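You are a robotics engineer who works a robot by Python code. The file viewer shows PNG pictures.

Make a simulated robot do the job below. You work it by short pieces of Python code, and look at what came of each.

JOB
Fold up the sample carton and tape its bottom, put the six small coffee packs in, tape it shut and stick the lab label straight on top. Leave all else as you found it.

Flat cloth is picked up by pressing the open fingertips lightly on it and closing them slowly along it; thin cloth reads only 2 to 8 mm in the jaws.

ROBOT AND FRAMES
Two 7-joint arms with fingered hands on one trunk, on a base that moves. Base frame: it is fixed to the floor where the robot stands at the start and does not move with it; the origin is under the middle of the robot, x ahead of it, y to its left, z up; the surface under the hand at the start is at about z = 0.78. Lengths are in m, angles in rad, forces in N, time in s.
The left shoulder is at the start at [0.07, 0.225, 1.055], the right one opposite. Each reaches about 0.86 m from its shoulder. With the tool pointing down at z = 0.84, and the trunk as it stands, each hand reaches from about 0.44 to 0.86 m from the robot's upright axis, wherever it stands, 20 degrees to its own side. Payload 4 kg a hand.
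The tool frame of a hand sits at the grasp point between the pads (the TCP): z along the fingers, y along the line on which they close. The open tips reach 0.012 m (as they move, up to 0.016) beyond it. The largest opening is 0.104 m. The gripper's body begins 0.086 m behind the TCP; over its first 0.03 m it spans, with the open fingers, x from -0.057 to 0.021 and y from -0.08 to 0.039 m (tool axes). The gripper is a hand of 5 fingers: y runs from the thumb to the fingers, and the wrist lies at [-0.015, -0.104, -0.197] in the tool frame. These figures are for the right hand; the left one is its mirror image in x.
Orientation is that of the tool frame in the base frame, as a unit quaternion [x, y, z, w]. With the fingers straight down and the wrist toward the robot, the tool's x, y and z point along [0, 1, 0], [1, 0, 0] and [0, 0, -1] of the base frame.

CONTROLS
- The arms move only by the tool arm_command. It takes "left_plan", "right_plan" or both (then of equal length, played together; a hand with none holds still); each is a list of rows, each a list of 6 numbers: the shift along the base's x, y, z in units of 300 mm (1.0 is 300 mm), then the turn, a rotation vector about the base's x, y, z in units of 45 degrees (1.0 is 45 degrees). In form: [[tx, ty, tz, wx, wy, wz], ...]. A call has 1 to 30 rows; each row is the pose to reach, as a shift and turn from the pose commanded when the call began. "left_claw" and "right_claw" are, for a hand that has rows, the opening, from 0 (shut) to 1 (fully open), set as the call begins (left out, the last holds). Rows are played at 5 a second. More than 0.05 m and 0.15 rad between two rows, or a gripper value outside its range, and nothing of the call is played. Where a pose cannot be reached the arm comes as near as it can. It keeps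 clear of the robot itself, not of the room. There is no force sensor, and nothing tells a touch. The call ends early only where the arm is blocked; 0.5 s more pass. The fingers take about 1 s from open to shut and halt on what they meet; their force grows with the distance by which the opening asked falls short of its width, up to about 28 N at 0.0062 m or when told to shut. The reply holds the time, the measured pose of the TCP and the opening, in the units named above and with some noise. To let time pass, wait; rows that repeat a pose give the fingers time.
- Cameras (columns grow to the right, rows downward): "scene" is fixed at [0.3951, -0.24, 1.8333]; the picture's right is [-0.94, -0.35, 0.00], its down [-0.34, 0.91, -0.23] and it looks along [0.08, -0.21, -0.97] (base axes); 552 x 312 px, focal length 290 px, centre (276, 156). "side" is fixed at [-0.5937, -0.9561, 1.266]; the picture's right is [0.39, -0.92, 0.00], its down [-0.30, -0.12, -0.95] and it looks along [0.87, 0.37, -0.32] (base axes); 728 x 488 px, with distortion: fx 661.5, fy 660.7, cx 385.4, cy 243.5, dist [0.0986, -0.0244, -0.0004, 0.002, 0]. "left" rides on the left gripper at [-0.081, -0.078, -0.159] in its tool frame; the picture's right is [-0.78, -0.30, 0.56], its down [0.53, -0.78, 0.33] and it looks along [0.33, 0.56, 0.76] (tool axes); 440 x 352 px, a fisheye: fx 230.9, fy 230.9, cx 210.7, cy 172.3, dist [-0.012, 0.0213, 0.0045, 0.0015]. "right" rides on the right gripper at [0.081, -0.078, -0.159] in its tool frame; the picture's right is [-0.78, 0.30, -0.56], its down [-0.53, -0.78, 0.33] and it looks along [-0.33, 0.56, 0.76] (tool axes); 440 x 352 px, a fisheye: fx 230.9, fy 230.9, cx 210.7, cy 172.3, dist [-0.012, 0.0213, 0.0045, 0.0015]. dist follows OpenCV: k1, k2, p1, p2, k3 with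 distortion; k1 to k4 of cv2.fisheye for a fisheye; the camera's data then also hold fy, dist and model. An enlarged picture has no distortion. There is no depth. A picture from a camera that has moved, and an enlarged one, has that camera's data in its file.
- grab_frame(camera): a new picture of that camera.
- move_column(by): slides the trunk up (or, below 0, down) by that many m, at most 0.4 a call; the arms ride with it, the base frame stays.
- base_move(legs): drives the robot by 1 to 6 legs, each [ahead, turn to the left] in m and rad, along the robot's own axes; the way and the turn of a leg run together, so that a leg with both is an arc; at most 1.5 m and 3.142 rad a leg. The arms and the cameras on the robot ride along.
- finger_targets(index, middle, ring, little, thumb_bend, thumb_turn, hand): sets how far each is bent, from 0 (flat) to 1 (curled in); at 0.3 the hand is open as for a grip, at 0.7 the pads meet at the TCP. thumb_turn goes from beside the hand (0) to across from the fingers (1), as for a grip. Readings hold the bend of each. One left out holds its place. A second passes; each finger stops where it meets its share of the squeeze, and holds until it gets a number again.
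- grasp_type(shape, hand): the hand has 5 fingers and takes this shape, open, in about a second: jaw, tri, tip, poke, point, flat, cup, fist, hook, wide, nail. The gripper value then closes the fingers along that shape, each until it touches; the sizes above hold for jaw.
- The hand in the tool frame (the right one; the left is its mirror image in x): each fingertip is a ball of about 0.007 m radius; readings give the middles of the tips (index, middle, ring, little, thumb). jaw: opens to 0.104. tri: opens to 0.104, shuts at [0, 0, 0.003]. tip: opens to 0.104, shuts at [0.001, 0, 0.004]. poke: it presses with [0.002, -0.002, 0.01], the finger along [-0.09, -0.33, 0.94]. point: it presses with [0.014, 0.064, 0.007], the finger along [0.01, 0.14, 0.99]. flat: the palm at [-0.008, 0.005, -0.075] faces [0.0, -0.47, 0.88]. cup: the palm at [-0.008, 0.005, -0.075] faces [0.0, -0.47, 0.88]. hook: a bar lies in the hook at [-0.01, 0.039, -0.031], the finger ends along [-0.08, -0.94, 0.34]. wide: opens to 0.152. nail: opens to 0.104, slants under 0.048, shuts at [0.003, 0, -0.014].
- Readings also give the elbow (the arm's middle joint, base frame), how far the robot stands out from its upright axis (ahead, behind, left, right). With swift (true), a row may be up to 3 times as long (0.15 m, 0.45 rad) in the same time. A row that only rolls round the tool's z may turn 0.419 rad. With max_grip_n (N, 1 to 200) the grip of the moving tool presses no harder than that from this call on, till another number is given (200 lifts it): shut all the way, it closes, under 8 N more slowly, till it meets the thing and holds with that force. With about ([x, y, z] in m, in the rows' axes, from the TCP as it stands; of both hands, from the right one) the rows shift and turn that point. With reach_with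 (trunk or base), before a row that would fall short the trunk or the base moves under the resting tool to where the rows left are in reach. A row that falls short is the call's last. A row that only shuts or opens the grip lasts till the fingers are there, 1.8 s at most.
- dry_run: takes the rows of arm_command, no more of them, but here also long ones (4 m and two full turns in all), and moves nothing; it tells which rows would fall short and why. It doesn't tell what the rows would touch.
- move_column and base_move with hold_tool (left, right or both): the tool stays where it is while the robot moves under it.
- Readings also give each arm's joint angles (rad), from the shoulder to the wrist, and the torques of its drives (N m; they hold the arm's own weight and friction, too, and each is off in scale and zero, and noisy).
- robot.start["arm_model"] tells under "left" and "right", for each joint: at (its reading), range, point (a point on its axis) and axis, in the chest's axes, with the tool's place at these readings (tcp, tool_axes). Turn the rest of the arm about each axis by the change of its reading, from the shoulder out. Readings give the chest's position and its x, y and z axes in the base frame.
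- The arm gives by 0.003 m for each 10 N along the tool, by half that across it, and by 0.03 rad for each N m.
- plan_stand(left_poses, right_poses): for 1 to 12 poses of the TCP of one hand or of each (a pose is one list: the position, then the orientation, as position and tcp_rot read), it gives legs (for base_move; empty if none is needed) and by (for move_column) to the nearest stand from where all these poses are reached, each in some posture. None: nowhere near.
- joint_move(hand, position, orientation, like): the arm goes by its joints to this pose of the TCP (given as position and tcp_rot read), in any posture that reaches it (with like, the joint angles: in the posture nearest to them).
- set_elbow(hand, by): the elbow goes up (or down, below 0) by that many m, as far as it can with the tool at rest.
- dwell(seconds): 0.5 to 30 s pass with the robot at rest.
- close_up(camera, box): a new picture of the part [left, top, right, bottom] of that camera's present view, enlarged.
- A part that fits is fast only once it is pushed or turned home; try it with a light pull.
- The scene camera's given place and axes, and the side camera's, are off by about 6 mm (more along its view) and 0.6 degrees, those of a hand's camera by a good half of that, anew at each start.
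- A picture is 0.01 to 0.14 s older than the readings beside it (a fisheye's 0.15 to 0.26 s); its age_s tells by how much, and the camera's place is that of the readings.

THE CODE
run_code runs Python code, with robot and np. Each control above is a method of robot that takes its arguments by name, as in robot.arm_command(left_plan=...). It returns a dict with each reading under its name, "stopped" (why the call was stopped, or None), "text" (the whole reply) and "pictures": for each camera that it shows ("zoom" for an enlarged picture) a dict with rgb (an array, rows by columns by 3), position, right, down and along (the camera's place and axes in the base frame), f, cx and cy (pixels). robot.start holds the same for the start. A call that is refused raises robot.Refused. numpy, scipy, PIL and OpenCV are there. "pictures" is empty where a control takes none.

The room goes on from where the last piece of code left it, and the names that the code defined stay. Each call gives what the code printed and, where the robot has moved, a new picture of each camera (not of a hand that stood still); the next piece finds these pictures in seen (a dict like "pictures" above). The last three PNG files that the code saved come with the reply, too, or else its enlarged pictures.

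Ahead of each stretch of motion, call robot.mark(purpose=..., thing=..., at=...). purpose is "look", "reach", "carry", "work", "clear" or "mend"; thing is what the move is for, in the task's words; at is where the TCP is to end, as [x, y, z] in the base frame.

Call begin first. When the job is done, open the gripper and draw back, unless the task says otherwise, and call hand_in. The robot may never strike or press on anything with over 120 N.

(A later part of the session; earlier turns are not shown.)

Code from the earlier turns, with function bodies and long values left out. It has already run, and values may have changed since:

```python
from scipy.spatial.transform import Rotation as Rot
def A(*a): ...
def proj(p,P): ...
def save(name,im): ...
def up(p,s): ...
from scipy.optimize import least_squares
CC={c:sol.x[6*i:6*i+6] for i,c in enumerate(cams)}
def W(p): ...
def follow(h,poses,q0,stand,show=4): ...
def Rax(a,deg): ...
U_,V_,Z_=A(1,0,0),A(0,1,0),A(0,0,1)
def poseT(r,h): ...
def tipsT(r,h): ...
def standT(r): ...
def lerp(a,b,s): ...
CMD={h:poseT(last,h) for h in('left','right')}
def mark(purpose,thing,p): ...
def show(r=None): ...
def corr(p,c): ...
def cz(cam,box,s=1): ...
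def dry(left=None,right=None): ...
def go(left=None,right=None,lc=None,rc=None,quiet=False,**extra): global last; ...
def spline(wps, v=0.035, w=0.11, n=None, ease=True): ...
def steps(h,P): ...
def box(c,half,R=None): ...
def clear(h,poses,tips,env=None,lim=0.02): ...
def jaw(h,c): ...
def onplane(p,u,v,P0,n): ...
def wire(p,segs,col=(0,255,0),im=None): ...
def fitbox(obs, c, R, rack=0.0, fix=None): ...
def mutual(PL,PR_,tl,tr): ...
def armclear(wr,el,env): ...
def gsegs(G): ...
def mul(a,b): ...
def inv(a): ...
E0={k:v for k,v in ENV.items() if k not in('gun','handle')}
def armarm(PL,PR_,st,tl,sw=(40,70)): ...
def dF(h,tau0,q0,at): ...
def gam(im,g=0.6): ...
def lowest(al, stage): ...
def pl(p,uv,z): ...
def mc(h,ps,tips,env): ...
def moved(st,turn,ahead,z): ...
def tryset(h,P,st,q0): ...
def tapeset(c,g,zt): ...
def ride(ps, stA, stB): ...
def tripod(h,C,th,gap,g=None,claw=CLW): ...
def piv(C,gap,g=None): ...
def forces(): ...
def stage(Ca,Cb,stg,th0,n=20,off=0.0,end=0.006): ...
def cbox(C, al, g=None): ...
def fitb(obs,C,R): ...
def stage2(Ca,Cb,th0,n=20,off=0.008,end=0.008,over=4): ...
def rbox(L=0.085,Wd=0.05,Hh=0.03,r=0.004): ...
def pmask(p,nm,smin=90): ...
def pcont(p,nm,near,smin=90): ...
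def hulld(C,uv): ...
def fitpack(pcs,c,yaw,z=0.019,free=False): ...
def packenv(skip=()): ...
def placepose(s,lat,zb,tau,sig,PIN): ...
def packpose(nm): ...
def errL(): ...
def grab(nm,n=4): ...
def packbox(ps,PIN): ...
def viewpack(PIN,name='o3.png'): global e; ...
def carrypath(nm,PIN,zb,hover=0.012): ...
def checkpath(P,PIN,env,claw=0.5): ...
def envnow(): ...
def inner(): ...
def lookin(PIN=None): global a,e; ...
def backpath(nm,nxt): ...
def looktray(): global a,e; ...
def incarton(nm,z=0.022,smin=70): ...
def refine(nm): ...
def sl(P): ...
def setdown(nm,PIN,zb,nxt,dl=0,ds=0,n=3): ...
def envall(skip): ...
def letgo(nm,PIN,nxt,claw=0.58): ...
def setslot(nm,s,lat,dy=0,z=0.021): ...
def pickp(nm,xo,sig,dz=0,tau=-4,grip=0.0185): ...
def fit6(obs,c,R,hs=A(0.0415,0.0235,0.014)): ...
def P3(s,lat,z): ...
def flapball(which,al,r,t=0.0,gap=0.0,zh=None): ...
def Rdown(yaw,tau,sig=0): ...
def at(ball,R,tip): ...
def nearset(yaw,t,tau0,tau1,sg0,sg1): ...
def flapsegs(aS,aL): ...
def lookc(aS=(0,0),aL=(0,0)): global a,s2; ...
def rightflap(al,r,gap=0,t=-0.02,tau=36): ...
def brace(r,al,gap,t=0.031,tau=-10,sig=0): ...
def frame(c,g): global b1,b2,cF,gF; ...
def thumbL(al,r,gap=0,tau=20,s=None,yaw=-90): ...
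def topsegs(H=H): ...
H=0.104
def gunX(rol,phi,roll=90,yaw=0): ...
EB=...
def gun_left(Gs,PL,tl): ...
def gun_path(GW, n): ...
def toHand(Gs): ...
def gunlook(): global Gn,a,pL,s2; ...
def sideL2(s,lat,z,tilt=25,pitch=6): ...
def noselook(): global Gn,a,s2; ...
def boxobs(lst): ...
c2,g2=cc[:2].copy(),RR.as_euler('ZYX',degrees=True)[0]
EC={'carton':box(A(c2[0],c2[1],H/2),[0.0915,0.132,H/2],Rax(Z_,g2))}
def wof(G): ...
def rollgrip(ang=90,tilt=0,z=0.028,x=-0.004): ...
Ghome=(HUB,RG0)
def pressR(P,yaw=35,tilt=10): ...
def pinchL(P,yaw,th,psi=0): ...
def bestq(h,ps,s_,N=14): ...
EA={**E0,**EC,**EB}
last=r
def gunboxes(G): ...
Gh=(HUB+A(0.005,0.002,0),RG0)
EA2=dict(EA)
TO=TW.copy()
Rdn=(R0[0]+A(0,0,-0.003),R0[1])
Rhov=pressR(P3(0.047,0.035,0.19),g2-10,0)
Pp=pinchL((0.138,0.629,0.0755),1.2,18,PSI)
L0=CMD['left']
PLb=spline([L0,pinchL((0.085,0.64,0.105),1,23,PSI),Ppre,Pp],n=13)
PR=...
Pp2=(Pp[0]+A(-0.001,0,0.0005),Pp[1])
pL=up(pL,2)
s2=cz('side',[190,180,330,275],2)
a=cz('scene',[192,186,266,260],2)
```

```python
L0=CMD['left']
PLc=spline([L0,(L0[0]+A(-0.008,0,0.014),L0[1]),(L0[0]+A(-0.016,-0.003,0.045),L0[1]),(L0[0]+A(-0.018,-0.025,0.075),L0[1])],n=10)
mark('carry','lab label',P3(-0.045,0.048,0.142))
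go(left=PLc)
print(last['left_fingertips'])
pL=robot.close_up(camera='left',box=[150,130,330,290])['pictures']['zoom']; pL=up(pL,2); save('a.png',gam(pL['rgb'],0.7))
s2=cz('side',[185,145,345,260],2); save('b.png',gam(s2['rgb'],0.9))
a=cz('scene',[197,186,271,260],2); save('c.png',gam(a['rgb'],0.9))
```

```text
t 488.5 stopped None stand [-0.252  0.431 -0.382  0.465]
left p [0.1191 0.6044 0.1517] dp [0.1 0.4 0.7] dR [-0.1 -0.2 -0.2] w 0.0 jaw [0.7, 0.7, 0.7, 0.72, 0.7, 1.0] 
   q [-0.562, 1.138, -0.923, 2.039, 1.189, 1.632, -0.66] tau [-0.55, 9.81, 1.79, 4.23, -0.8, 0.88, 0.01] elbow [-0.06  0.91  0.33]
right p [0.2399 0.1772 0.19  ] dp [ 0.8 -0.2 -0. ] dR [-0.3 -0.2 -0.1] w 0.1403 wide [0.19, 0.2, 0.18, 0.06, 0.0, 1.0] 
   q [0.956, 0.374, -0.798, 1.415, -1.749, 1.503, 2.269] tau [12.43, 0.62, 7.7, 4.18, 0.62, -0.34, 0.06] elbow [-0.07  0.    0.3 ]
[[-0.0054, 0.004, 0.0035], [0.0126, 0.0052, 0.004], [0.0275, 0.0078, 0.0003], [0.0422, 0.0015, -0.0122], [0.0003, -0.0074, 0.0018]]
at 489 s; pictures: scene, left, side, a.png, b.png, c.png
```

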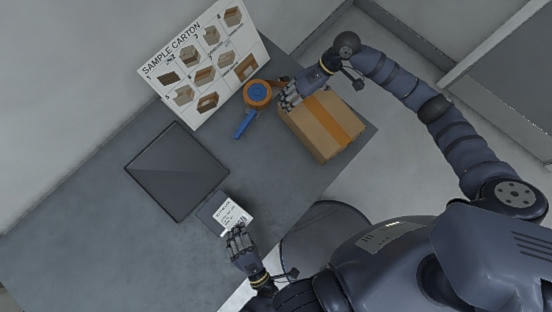

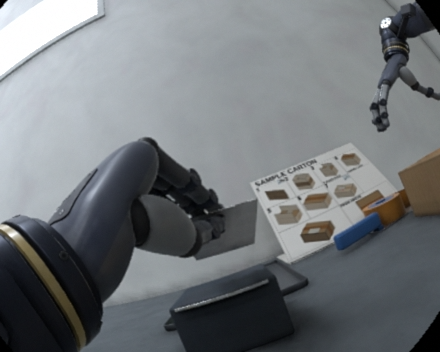

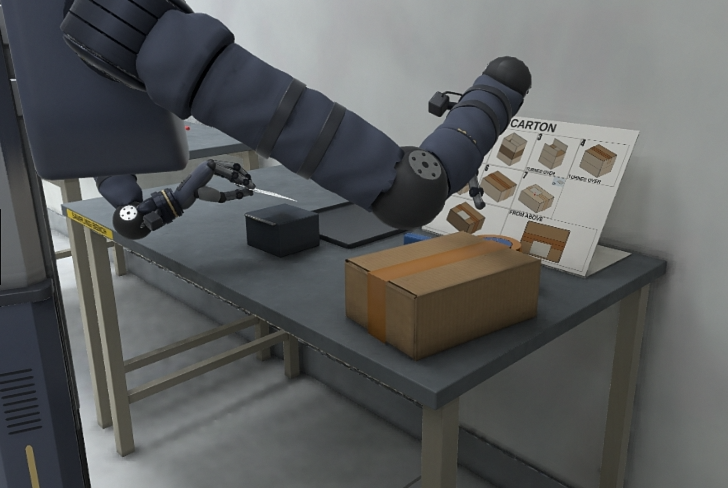

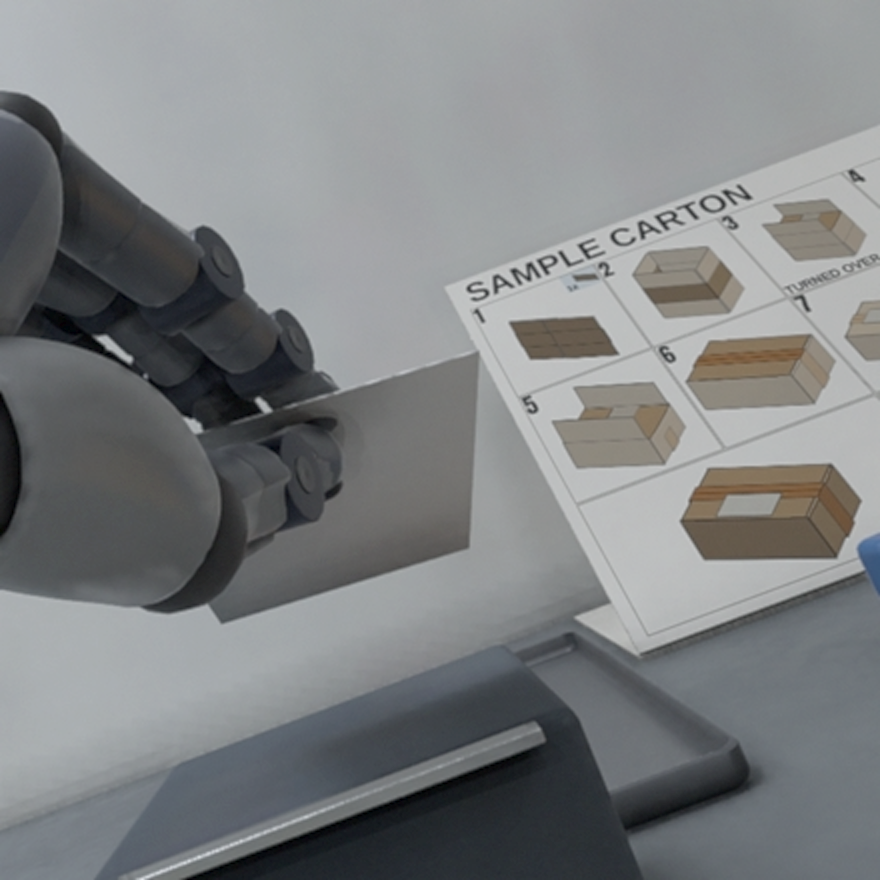

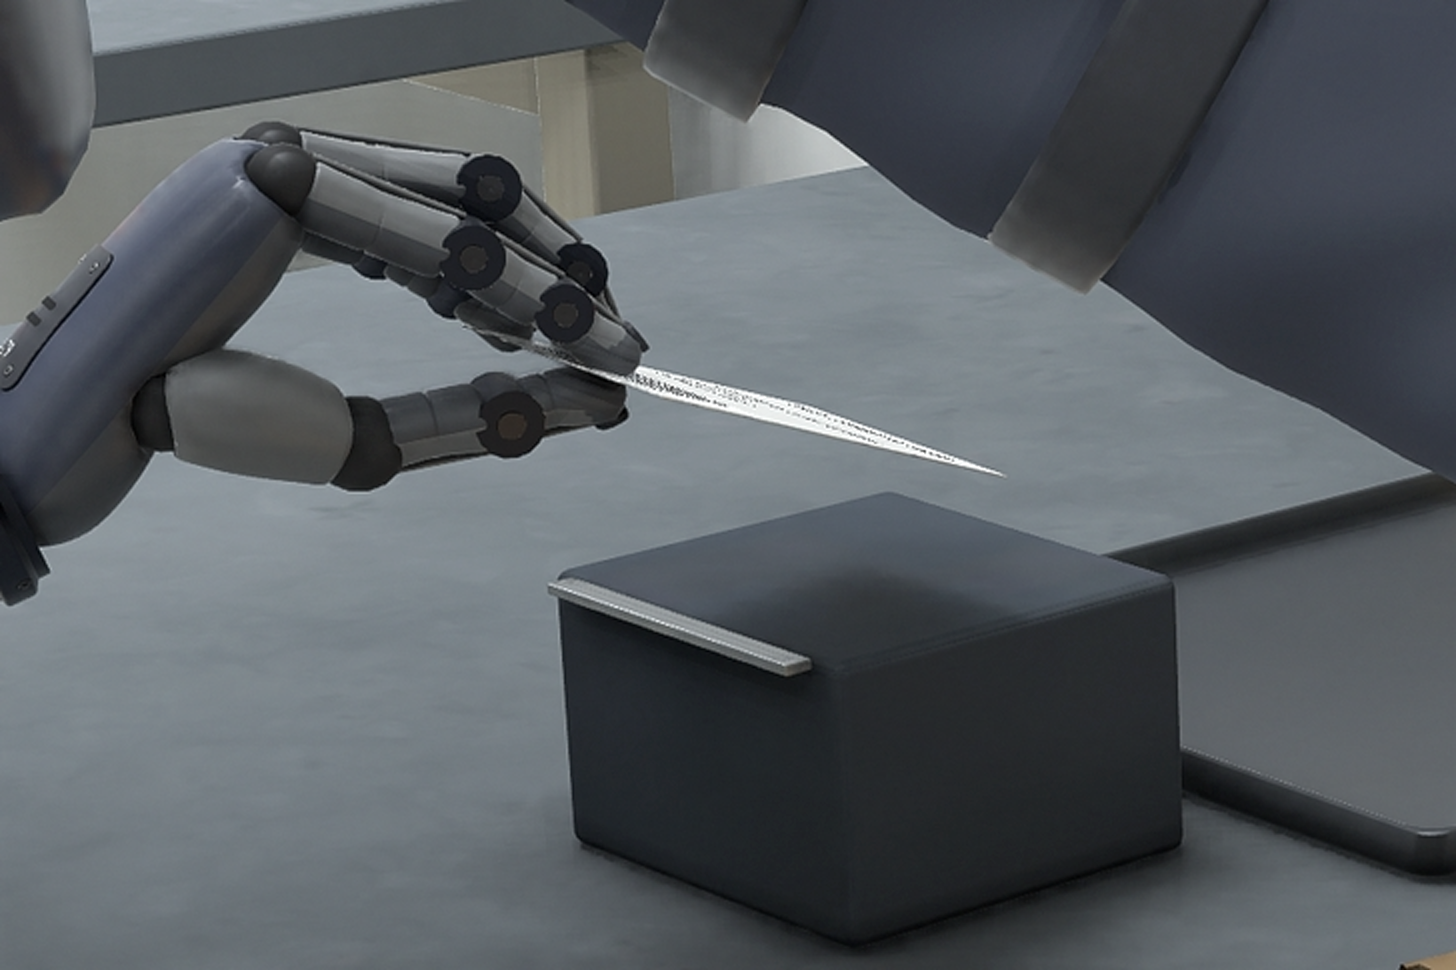

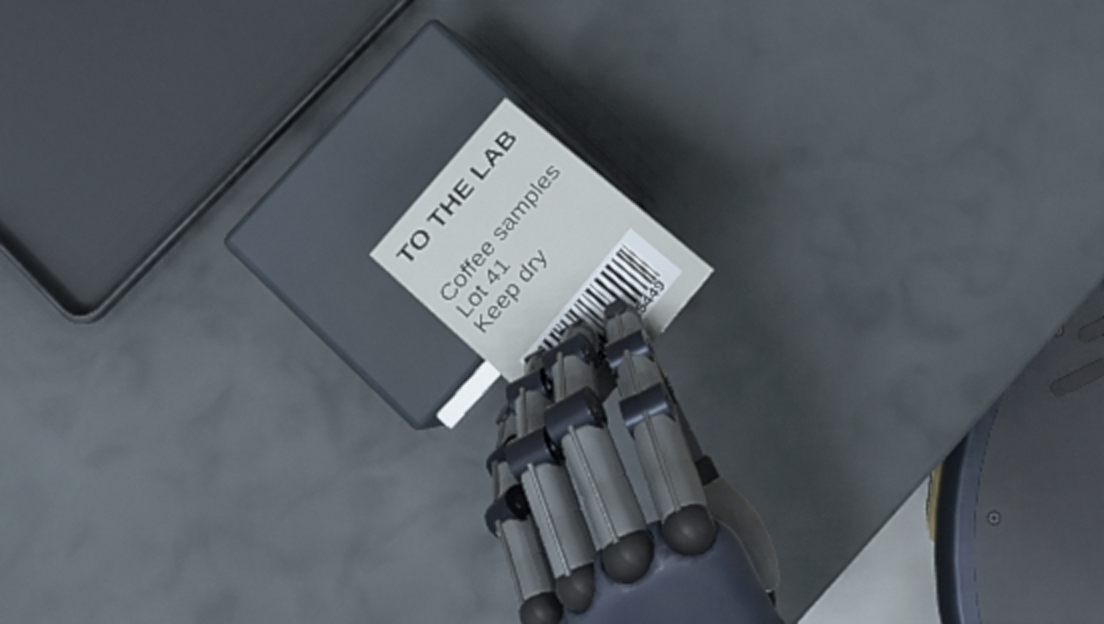

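```python
LP={'FL':A(0.057,0.038,0),'FR':A(0.057,-0.038,0),'NL':A(-0.057,0.038,0),'NR':A(-0.057,-0.038,0)}
def fitlabel(obs,G):
    def mk(x): return (G[0]+x[:3],Rot.from_rotvec(x[3:])*G[1])
    def res(x):
        g=mk(x); o=[]
        for p,uv,k in obs:
            Xw=W(g[0]+g[1].apply(LP[k])); kk=((Xw-p['position'])@p['along'])/p['f']/0.001; o+=list((proj(p,Xw)[0]-uv)*kk)
        return np.array(o)
    s=least_squares(res,np.zeros(6),loss='soft_l1',x_scale=0.01); g=mk(s.x); print('label',g[0].round(4),'ypr',g[1].as_euler('ZYX',degrees=True).round(1),'res',s.fun.round(1)); return g
def lsegs(G): P=[G[0]+G[1].apply(LP[k]) for k in('FL','FR','NR','NL')]; return [(P[i],P[(i+1)%4]) for i in range(4)]
pLc=corr(pL,CC['left'])
obs=[(a,(370,254),'FL'),(a,(506,98),'FR'),(a,(714,269),'NR'),(pLc,(479,351),'NR'),(pLc,(469,547),'FR'),(pLc,(222,622),'FL'),(s2,(1006,476),'FR'),(s2,(460,325),'NL')]
GL=fitlabel(obs,(A(0.165,0.605,0.13),Rax(V_,25)))
LIN=mul(inv(poseT(last,'left')),GL); print(LIN[0],LIN[1].as_matrix().round(3)); print('tips in label',GL[1].inv().apply(tipsT(last,'left')-GL[0]).round(4))
```

```text
label [0.1622 0.6058 0.1341] ypr [ 4.9 21.2  3.4] res [ 0.5 -0.1  0.5 -0.1  0.1  0.4  0.3  0.6 -0.2  0.1 -0.5  0.7  0.5 -1.2  0.5 -0.7]
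[ 0.0202 -0.0036  0.0419] [[ 0.479  0.878 -0.005]
 [-0.061  0.039  0.997]
 [ 0.876 -0.477  0.072]]
tips in label [[-0.0464 -0.0039  0.0049]
 [-0.0374  0.0117  0.0061]
 [-0.0336  0.0267  0.0083]
 [-0.0372  0.0453  0.001 ]
 [-0.0444  0.0015 -0.0066]]
at 489 s; pictures: none, as the robot has not moved
```

```python
Lm=poseT(last,'left'); nx=Lm[1].apply([1,0,0])
TH=np.array([Lm[1].inv().apply(onplane(s2,u,v,Lm[0],nx)-Lm[0]) for u,v in((362,490),(512,457),(610,428),(240,470),(60,540))]); print(TH.round(4))
ZT=0.1048
def labelAt(th,lat=0.045,sf=0.057,dz=0,yaw=0):
    R=Rax(Z_,g2-90+yaw)*Rax(V_,th); return (P3(sf,lat,ZT+dz)-R.apply([0.057,0,0]),R)
def Lhand(G): return mul(G,inv(LIN))
TLs=np.array(last['left_fingertips'])
for th in(10,12,14,16,18,20):
    h=Lhand(labelAt(th)); P=h[0]+h[1].apply(TH); print(th,(P[:,2]-ZT).round(4),[sl(p) for p in P[[0,3,4]]],mc('left',h,TLs,EC),mc('left',h,TLs,{'table':E0['table']}))
```

```text
[[ 0.     -0.0402 -0.0463]
 [ 0.     -0.0261 -0.0134]
 [ 0.     -0.015   0.008 ]
 [ 0.     -0.0406 -0.0747]
 [ 0.     -0.064  -0.1115]]
10 [-0.0175 -0.0062  0.003  -0.0156 -0.0358] [(-0.09, 0.0679), (-0.1148, 0.0814), (-0.1497, 0.098)] (-0.0235, 'carton', 'thumb') (-0.0146, 'table', 'wrist')
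12 [-0.0124 -0.0021  0.0064 -0.0096 -0.0286] [(-0.0905, 0.0679), (-0.1153, 0.0814), (-0.1509, 0.098)] (-0.0182, 'carton', 'thumb') (-0.0046, 'table', 'wrist')
14 [-0.0072  0.0019  0.0098 -0.0036 -0.0213] [(-0.0909, 0.0679), (-0.1155, 0.0814), (-0.1517, 0.098)] (-0.0128, 'carton', 'thumb') (0.0054, 'table', 'wrist')
16 [-0.002   0.006   0.0131  0.0024 -0.014 ] [(-0.091, 0.0679), (-0.1155, 0.0814), (-0.1524, 0.098)] (-0.0075, 'carton', 'thumb') (0.0154, 'table', 'wrist')
18 [ 0.0031  0.0101  0.0165  0.0084 -0.0067] [(-0.091, 0.0679), (-0.1153, 0.0814), (-0.1527, 0.098)] (-0.0021, 'carton', 'thumb') (0.0254, 'table', 'wrist')
20 [0.0083 0.0141 0.0198 0.0144 0.0006] [(-0.0908, 0.0679), (-0.1149, 0.0814), (-0.1528, 0.098)] (0.0032, 'carton', 'thumb') (0.0353, 'table', 'wrist')
at 489 s; pictures: none, as the robot has not moved
```

```python
Lup=Lhand(labelAt(20,dz=0.011)); L0=CMD['left']
PLc=spline([L0,(A(0.118,0.45,0.175),lerp(L0,Lup,0.45)[1]),(Lup[0]+A(0,0.06,0.016),Lup[1]),Lup],n=18); print(steps('left',PLc))
clear('left',PLc,TLs,EA,0.03); mutual(PLc,[CMD['right']],TLs,jaw('right',0.3)); armarm(PLc,[CMD['right']],standT(last),TLs)
q,w_,out=follow('left',PLc,last['left_joint angles'],standT(last),show=4); print([armclear(o[2][5],o[2][3],{**EB,'table':E0['table']}) for o in out[::4]+out[-1:]])
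dry(left=PLc)
```

```text
(np.float64(0.0283), 0.017)
left clearance {('carton', 'thumb'): (0.0142, 17), ('carton', 'palm'): (0.0189, 17), ('carton', 'wrist'): (0.0102, 17)}
hand to hand (0.065, 17)
left hand to right forearm (0.174, 17, 40)
left 0 err 0.0000 [-0.55  1.11 -0.93  2.06  1.18  1.59 -0.69] mrg 0.41 elbow [-0.06  0.91  0.32] wrist [-0.08  0.68  0.11]
left 4 err 0.0000 [-0.44  0.95 -0.95  2.13  1.15  1.39 -0.85] mrg 0.38 elbow [-0.08  0.88  0.27] wrist [-0.07  0.61  0.12]
left 8 err 0.0000 [-0.27  0.67 -0.99  2.08  1.15  1.16 -0.98] mrg 0.43 elbow [-0.09  0.82  0.2 ] wrist [-0.06  0.52  0.12]
left 12 err 0.0000 [-0.08  0.41 -1.01  1.89  1.19  1.   -1.02] mrg 0.62 elbow [-0.07  0.73  0.16] wrist [-0.03  0.42  0.11]
left 16 err 0.0000 [ 0.03  0.2  -1.04  1.66  1.16  0.98 -1.01] mrg 0.60 elbow [-0.07  0.65  0.14] wrist [-0.02  0.35  0.1 ]
left 17 err 0.0000 [ 0.05  0.16 -1.05  1.61  1.15  0.99 -1.  ] mrg 0.56 elbow [-0.07  0.64  0.14] wrist [-0.02  0.33  0.1 ]
[(0.093, 'table'), (0.102, 'table'), (0.049, 'column'), (0.064, 'column'), (0.057, 'column'), (0.055, 'column')]
every row is in reach
left fingertips at the last pose, as now bent (base frame): [[0.373, -0.596, 0.936], [0.387, -0.588, 0.934], [0.398, -0.577, 0.934], [0.403, -0.558, 0.93], [0.373, -0.591, 0.925]]
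at 489 s; pictures: scene, side
```

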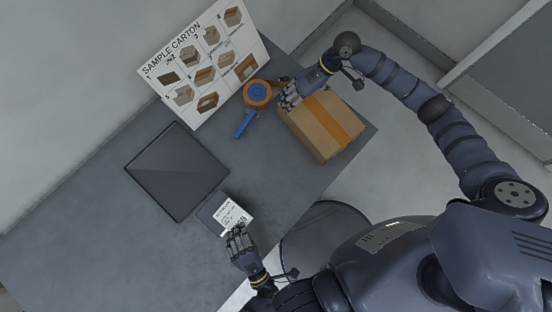

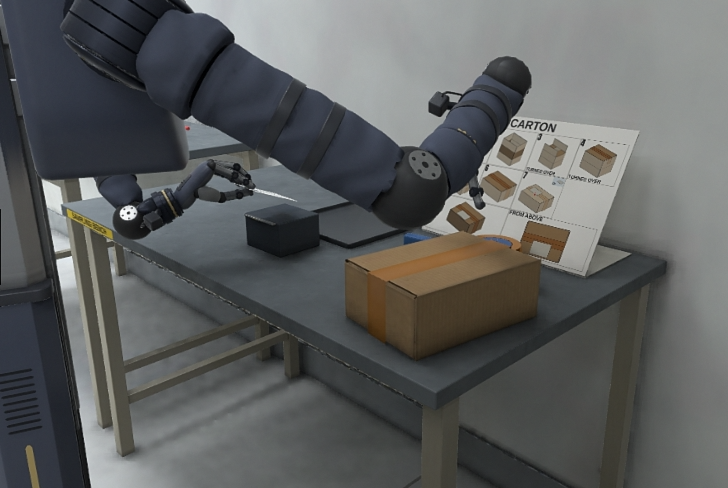

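```python
mark('carry','lab label',Lhand(labelAt(20))[0])
go(left=PLc,right=[CMD['right']],rc=0.2)
GLn=mul(poseT(last,'left'),LIN)
a=cz('scene',[270,75,375,180],2); save('a.png',wire(a,lsegs(GLn)+topsegs(H)[4:8],im=gam(a['rgb'],0.9)))
s2=cz('side',[290,190,500,330],2); save('b.png',wire(s2,lsegs(GLn),im=gam(s2['rgb'],0.8)))
pR=robot.close_up(camera='right',box=[0,100,260,352])['pictures']['zoom']; pR=up(corr(pR,CC['right']),2); save('c.png',wire(pR,lsegs(GLn),im=gam(pR['rgb'],0.8)))
print(last['right_fingertips'])
```

```text
t 492.6 stopped None stand [-0.253  0.431 -0.382  0.467]
left p [0.1542 0.2019 0.1512] dp [-0.3 -0.  -0.6] dR [ 0.2 -0.   0. ] w 0.0 jaw [0.71, 0.7, 0.7, 0.72, 0.7, 1.0] 
   q [0.079, 0.173, -1.087, 1.607, 1.185, 1.018, -1.018] tau [6.02, -1.7, 1.99, 6.27, -0.74, 0.48, -0.04] elbow [-0.06  0.64  0.14]
right p [0.2398 0.1769 0.19  ] dp [ 0.7 -0.5 -0. ] dR [-0.3 -0.2 -0.1] w 0.0281 wide [0.59, 0.59, 0.58, 0.58, 0.59, 1.0] 
   q [0.955, 0.374, -0.798, 1.415, -1.751, 1.501, 2.267] tau [12.29, 0.25, 7.68, 3.98, 0.64, -0.31, 0.06] elbow [-0.07 -0.    0.3 ]
[[0.0066, 0.0218, 0.0038], [-0.0113, 0.0222, 0.0041], [-0.0273, 0.0237, 0.0003], [-0.0431, 0.0247, -0.0123], [0.0002, -0.0232, 0.0034]]
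at 493 s; pictures: scene, right, left, side, a.png, b.png, c.png
```

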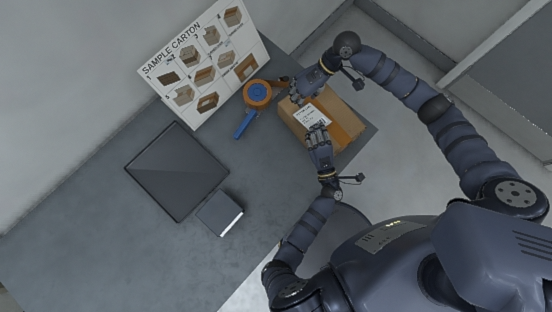

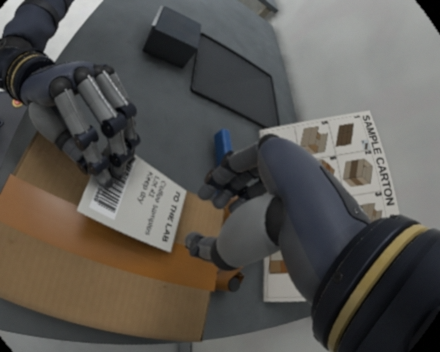

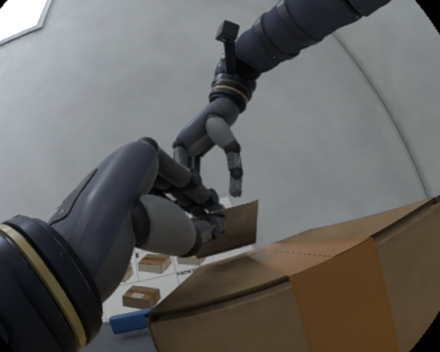

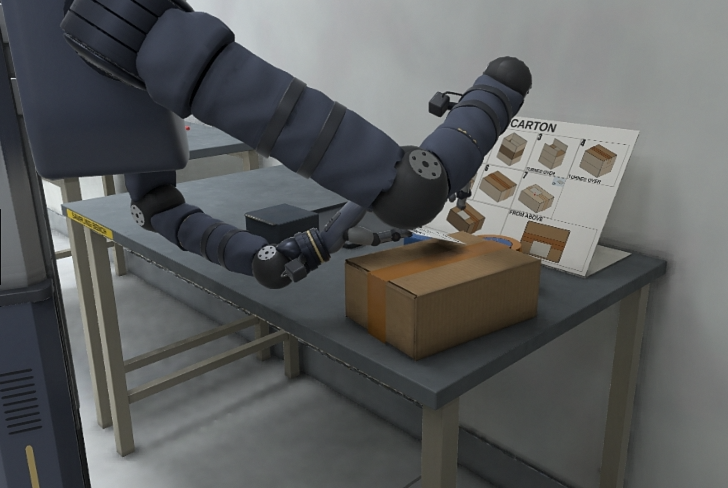

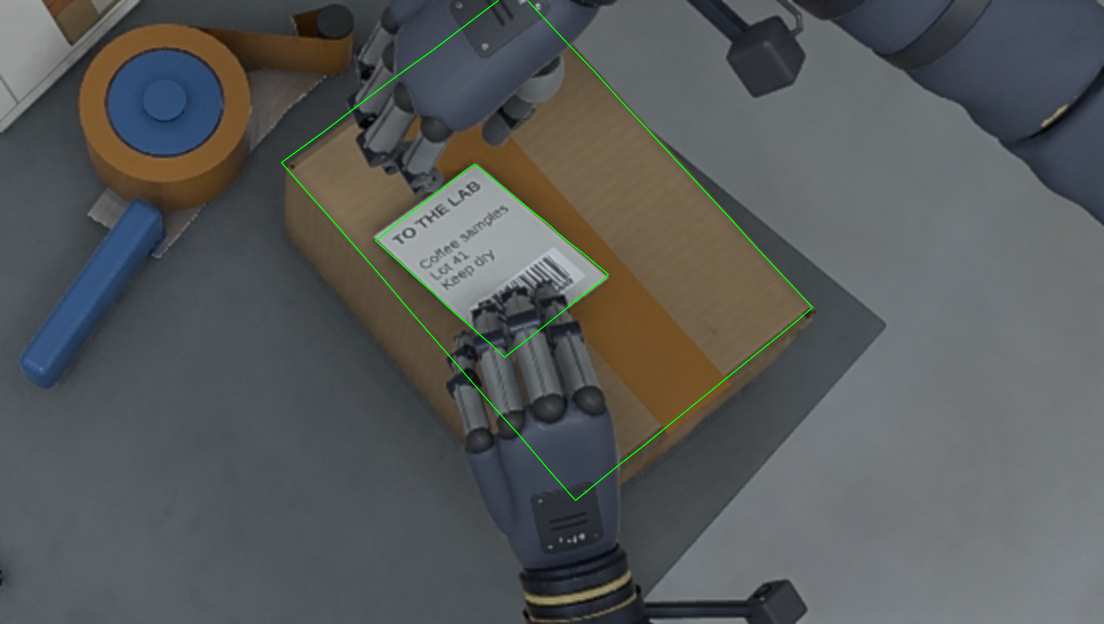

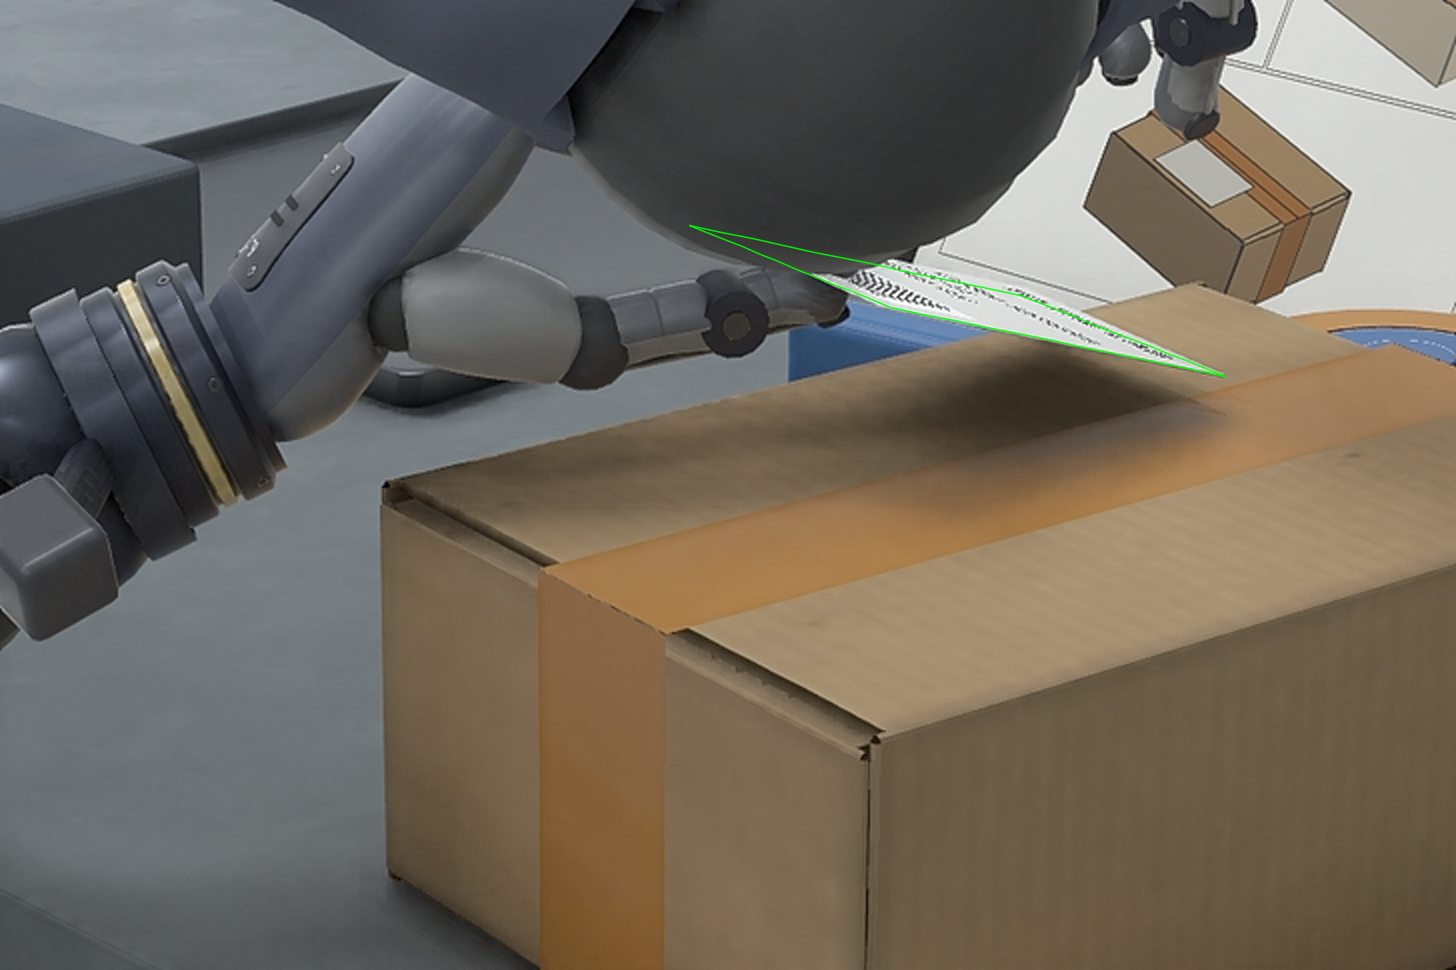

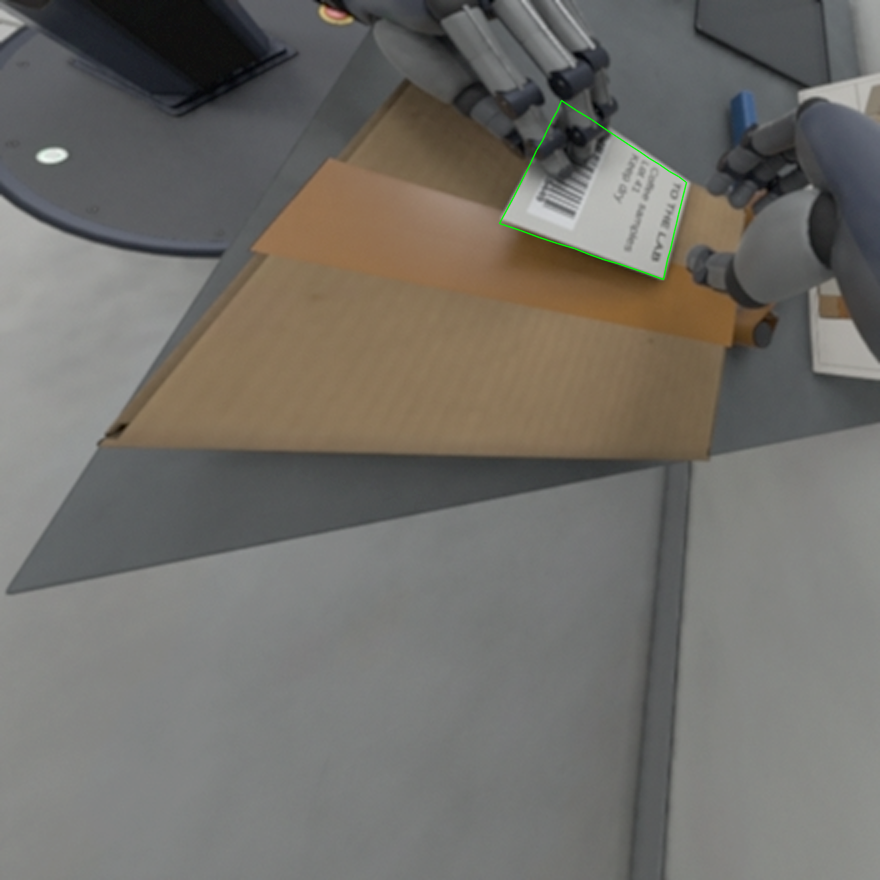

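```python
obs=boxobs([(a,(285,168),1,1,0.103),(a,(816,313),-1,-1,0.103),(s2,(384,485),-1,1,0.103),(s2,(388,879),-1,1,0.002),(s2,(874,741),-1,-1,0.103),(s2,(1203,283),1,1,0.103),(pR,(99,443),-1,-1,0.103),(pR,(709,460),1,-1,0.103),(pR,(405,80),-1,1,0.103)])
cc,RR,_=fitbox(obs,A(c2[0],c2[1],0.0515),Rax(Z_,g2),fix='table')
for p,uv in((a,((500,135),(723,376))),(pR,((731,345),(252,251)))):
    d=pl(p,uv[0],0.106)-pl(p,uv[1],0.106); print('tape edge yaw',np.degrees(np.arctan2(d[1],d[0])).round(2))
c2,g2=cc[:2].copy(),RR.as_euler('ZYX',degrees=True)[0]; frame(c2,g2); EC={'carton':box(A(c2[0],c2[1],H/2),[0.0915,0.132,H/2],Rax(Z_,g2))}
obs=[(a,(375,236),'FL'),(a,(476,163),'FR'),(a,(608,275),'NR'),(s2,(1226,377),'FR'),(s2,(1024,281),'FL'),(s2,(892,309),'NR'),(pR,(689,182),'FL'),(pR,(665,279),'FR'),(pR,(502,222),'NR')]
GL=fitlabel(obs,GLn); print(GLn[0],GLn[1].as_euler('ZYX',degrees=True).round(1))
```

```text
centre [0.1843 0.1487 0.0512] yaw,pitch,roll [81.6 -0.   0. ] rack 0.5 res mm [ 1.8 -1.1  0.1 -0.7 -1.1  1.3 -0.3  0.2  0.4  0.8  0.7  0.2 -1.6  0.5  3.2 -1.9  2.8 -9.7]
tape edge yaw -7.44
tape edge yaw -8.4
label [0.1978 0.1935 0.1362] ypr [-8.2 19.8  2.5] res [-0.7  0.2 -0.8  0.2  0.2 -0.   0.1 -0.6  0.3  0.6 -0.4 -0.4  0.7  0.1 -0.9  0.1 -0.7  0.7]
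[0.197  0.1935 0.1346] [-8.  20.   0.3]
at 493 s; pictures: none, as the robot has not moved
```

```python
LIN=mul(inv(poseT(last,'left')),GL); TRs=np.array(last['right_fingertips'])
Lpl=Lhand(labelAt(20,lat=0.045,dz=0.0)); PLd=spline([CMD['left'],Lpl],n=5)
def pinR(sf,lat,z):
    R=pressR((0,0,0),g2-8,0)[1]; mid=(TRs[0]+TRs[4])/2; return (P3(sf,lat,z)-R.apply(mid),R)
Rpin=pinR(0.045,0.045,0.124); PRd=spline([CMD['right'],(Rpin[0]+A(0,0,0.025),Rpin[1]),Rpin],n=8)
mutual(PLd,PRd,TLs,TRs); print([ (sl(p),round(p[2],4)) for p in Rpin[0]+Rpin[1].apply(TRs)])
mark('carry','lab label',Lpl[0])
go(left=PLd,right=PRd)
def lablook():
    global a,s2,pL,GLn
    GLn=mul(poseT(last,'left'),LIN); G0=labelAt(0)
    a=cz('scene',[278,82,362,166],2); save('a.png',wire(a,lsegs(G0),im=gam(a['rgb'],0.9)))
    s2=cz('side',[330,205,490,305],2); save('b.png',gam(s2['rgb'],0.8))
    pL=robot.close_up(camera='left',box=[160,150,310,300])['pictures']['zoom']; pL=up(corr(pL,CC['left']),2); save('c.png',gam(pL['rgb'],0.7))
lablook(); print(tipsT(last,'right').round(4))
tauR=np.array(last['right_joint torques']); qR=np.array(last['right_joint angles'])
```

```text
hand to hand (0.057, 7)
[((0.045, 0.0677), np.float64(0.1238)), ((0.0627, 0.0656), np.float64(0.1235)), ((0.0788, 0.0649), np.float64(0.1273)), ((0.0946, 0.0637), np.float64(0.1399)), ((0.045, 0.0223), np.float64(0.1242))]
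t 494.5 stopped None stand [-0.253  0.431 -0.382  0.467]
left p [0.151  0.2013 0.1402] dp [ 0.3 -0.   0.8] dR [ 0.3 -0.2 -0.2] w 0.0 jaw [0.71, 0.7, 0.7, 0.72, 0.7, 1.0] 
   q [0.077, 0.152, -1.103, 1.545, 1.152, 1.068, -0.946] tau [5.85, -1.59, 1.06, 6.47, -0.79, 0.5, 0.02] elbow [-0.06  0.63  0.14]
right p [0.239  0.1859 0.1281] dp [ 0.2 -0.5  0.5] dR [-0.3 -0.2 -0.2] w 0.0281 wide [0.59, 0.59, 0.58, 0.58, 0.59, 1.0] 
   q [0.876, 0.349, -0.843, 1.344, -1.785, 1.412, 2.159] tau [11.91, -0.25, 7.24, 4.71, 0.59, -0.29, 0.08] elbow [-0.07  0.01  0.27]
[[0.239  0.2087 0.1242]
 [0.2562 0.2039 0.124 ]
 [0.272  0.2008 0.1279]
 [0.2873 0.1973 0.1405]
 [0.2322 0.1637 0.1248]]
at 495 s; pictures: scene, right, left, side, a.png, b.png, c.png
```

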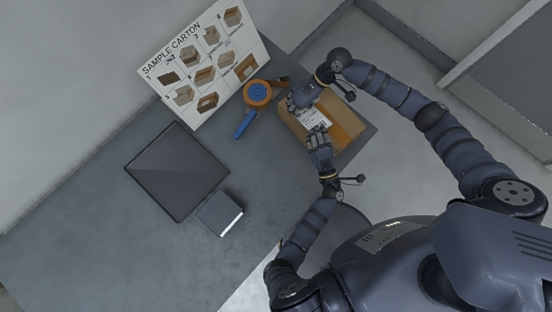

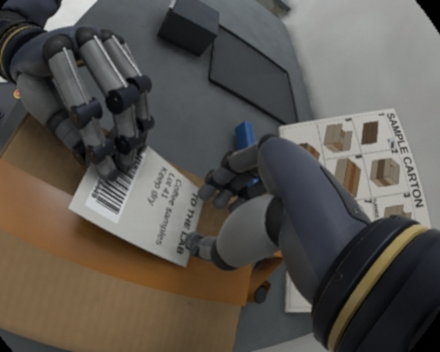

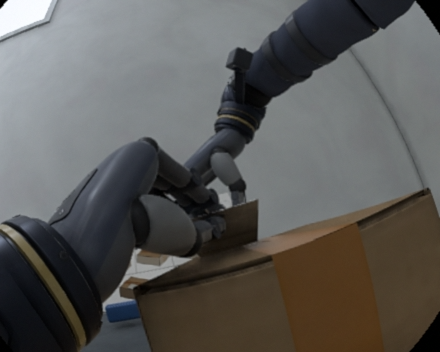

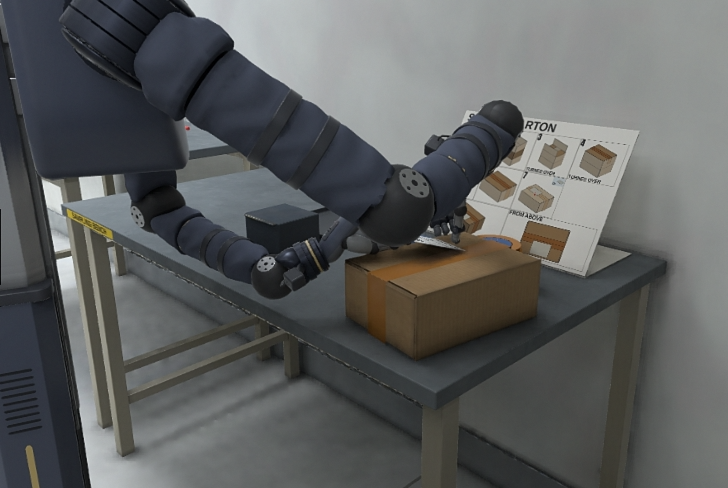

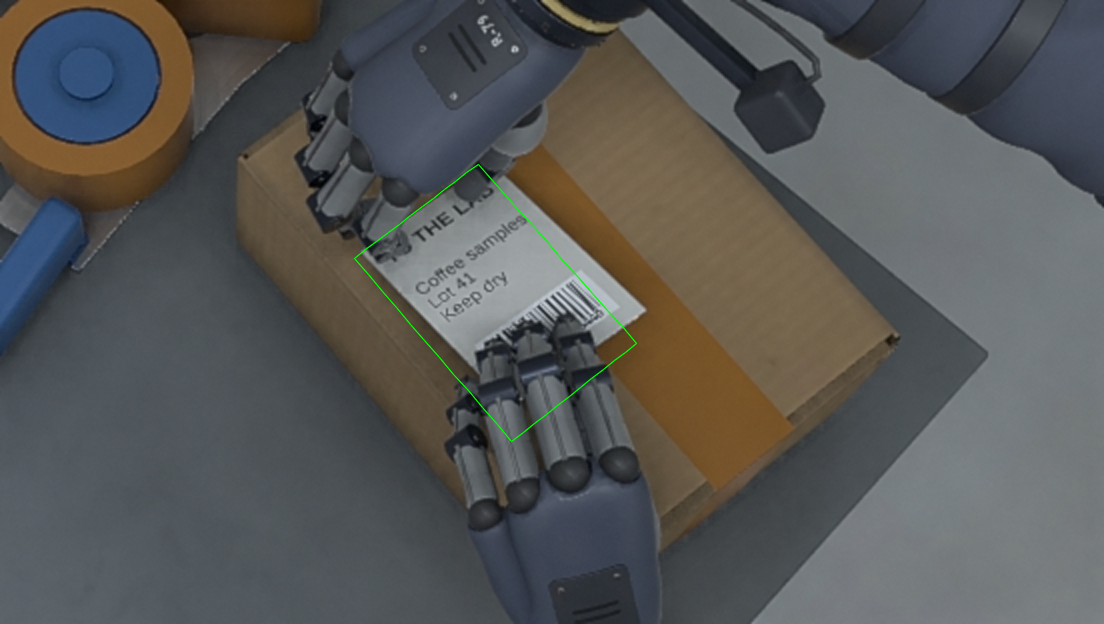

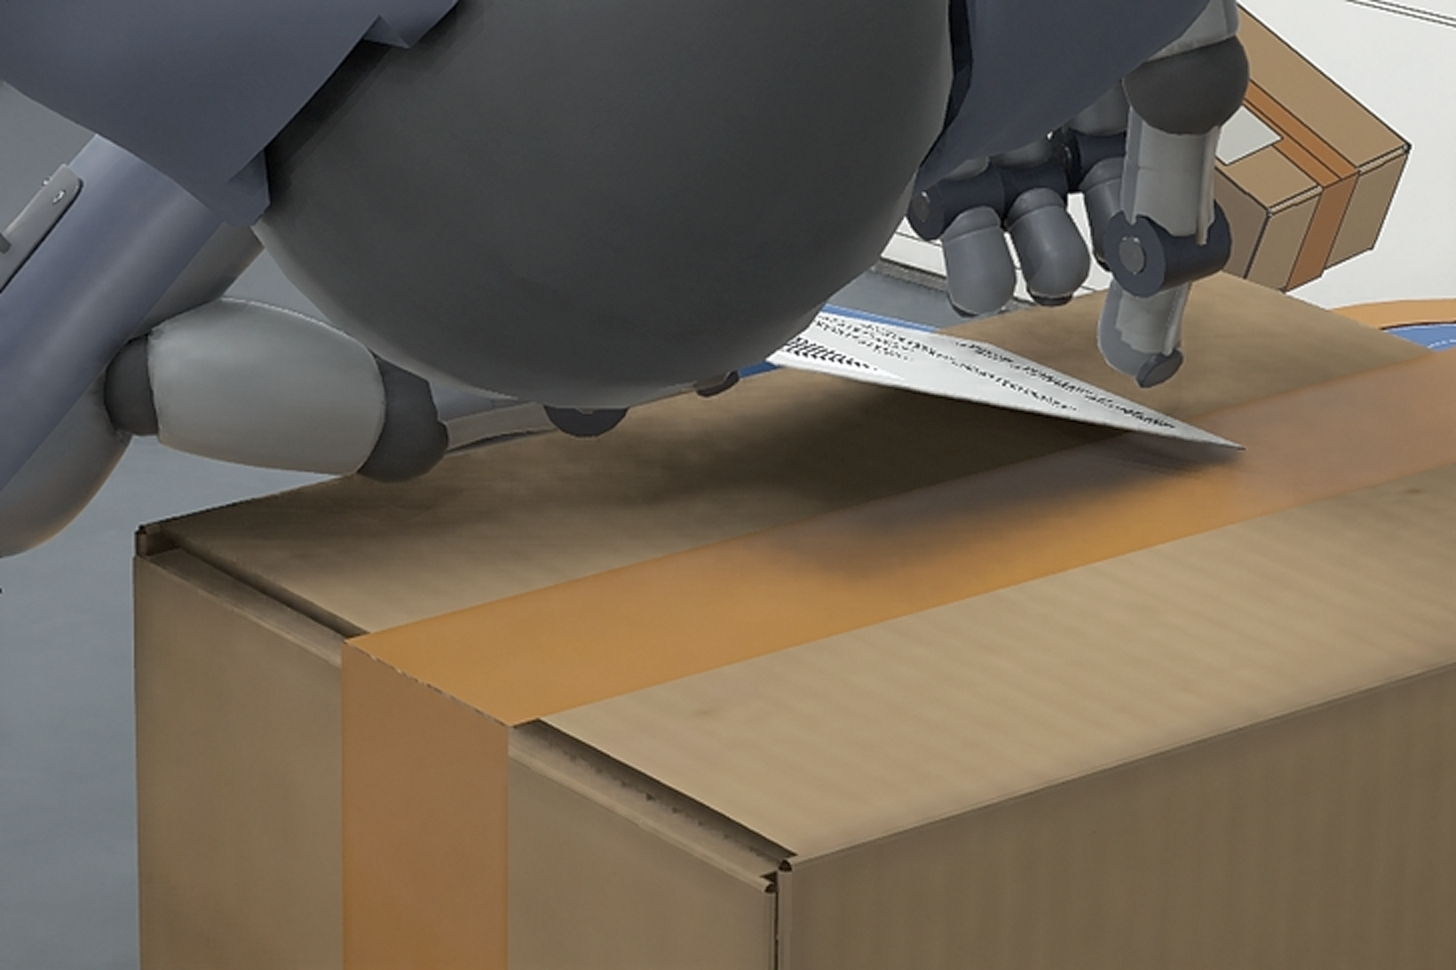

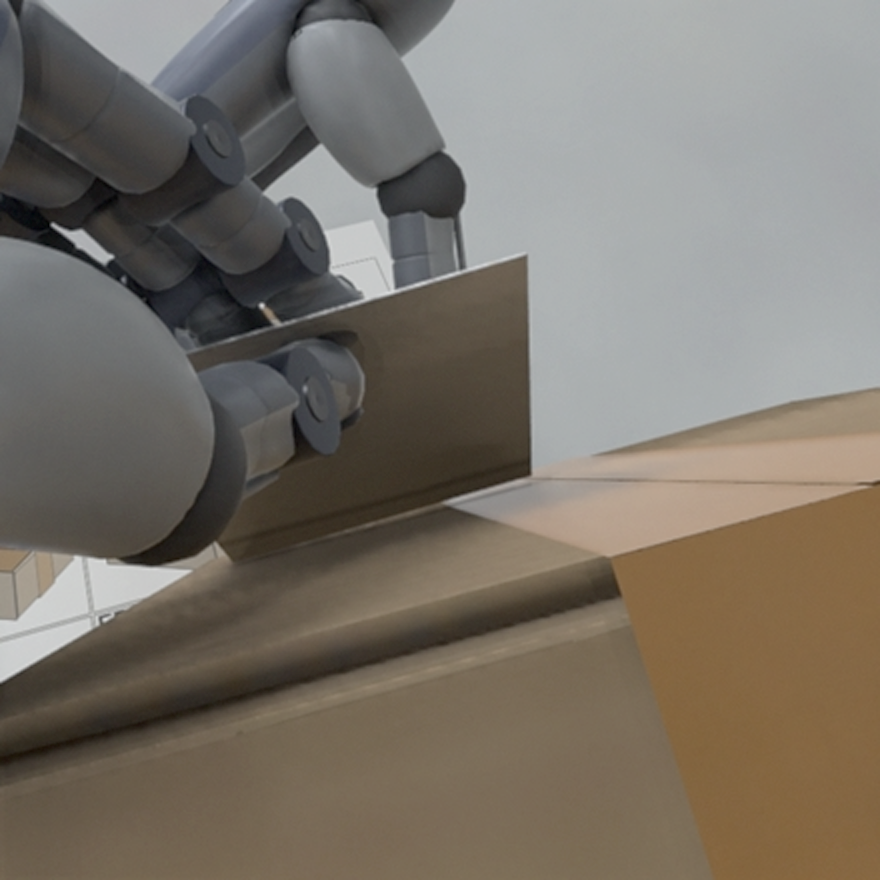

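```python
R1=pinR(0.044,0.044,0.1142); L1=(CMD['left'][0]+A(0,0,-0.001),CMD['left'][1])
mark('work','lab label pressed on the lid',R1[0])
go(left=[L1],right=spline([CMD['right'],R1],n=4),quiet=True)
print(tipsT(last,'right').round(4)); print(dF('right',tauR,qR,R1[0]))
lablook(); show()
```

```text
[[0.2392 0.2098 0.1182]
 [0.2564 0.2051 0.1179]
 [0.2722 0.2019 0.1218]
 [0.2875 0.1983 0.1345]
 [0.2324 0.1649 0.1184]]
('F(b1,b2,z)', array([ 0.6,  0. , -8.6]), array([0.7, 1.3, 2.3]))
t 495.8 stopped None stand [-0.252  0.431 -0.382  0.466]
left p [0.1496 0.2013 0.1386] dp [-1.1  0.   0.2] dR [ 0.3 -0.1 -0.2] w 0.0 jaw [0.71, 0.7, 0.7, 0.72, 0.7, 1.0] 
   q [0.079, 0.152, -1.103, 1.538, 1.15, 1.072, -0.942] tau [6.44, -2.08, 1.6, 7.36, -1.0, 0.59, -0.02] elbow [-0.06  0.63  0.14]
right p [0.2392 0.1871 0.1219] dp [1.5 1.5 4.1] dR [ 0.1 -0.3 -0.3] w 0.0302 wide [0.59, 0.59, 0.58, 0.58, 0.59, 1.0] 
   q [0.867, 0.349, -0.843, 1.333, -1.784, 1.4, 2.143] tau [9.28, 1.76, 3.41, 2.45, -0.1, 0.23, 0.01] elbow [-0.08  0.01  0.27]
at 496 s; pictures: scene, right, side, a.png, b.png, c.png
```

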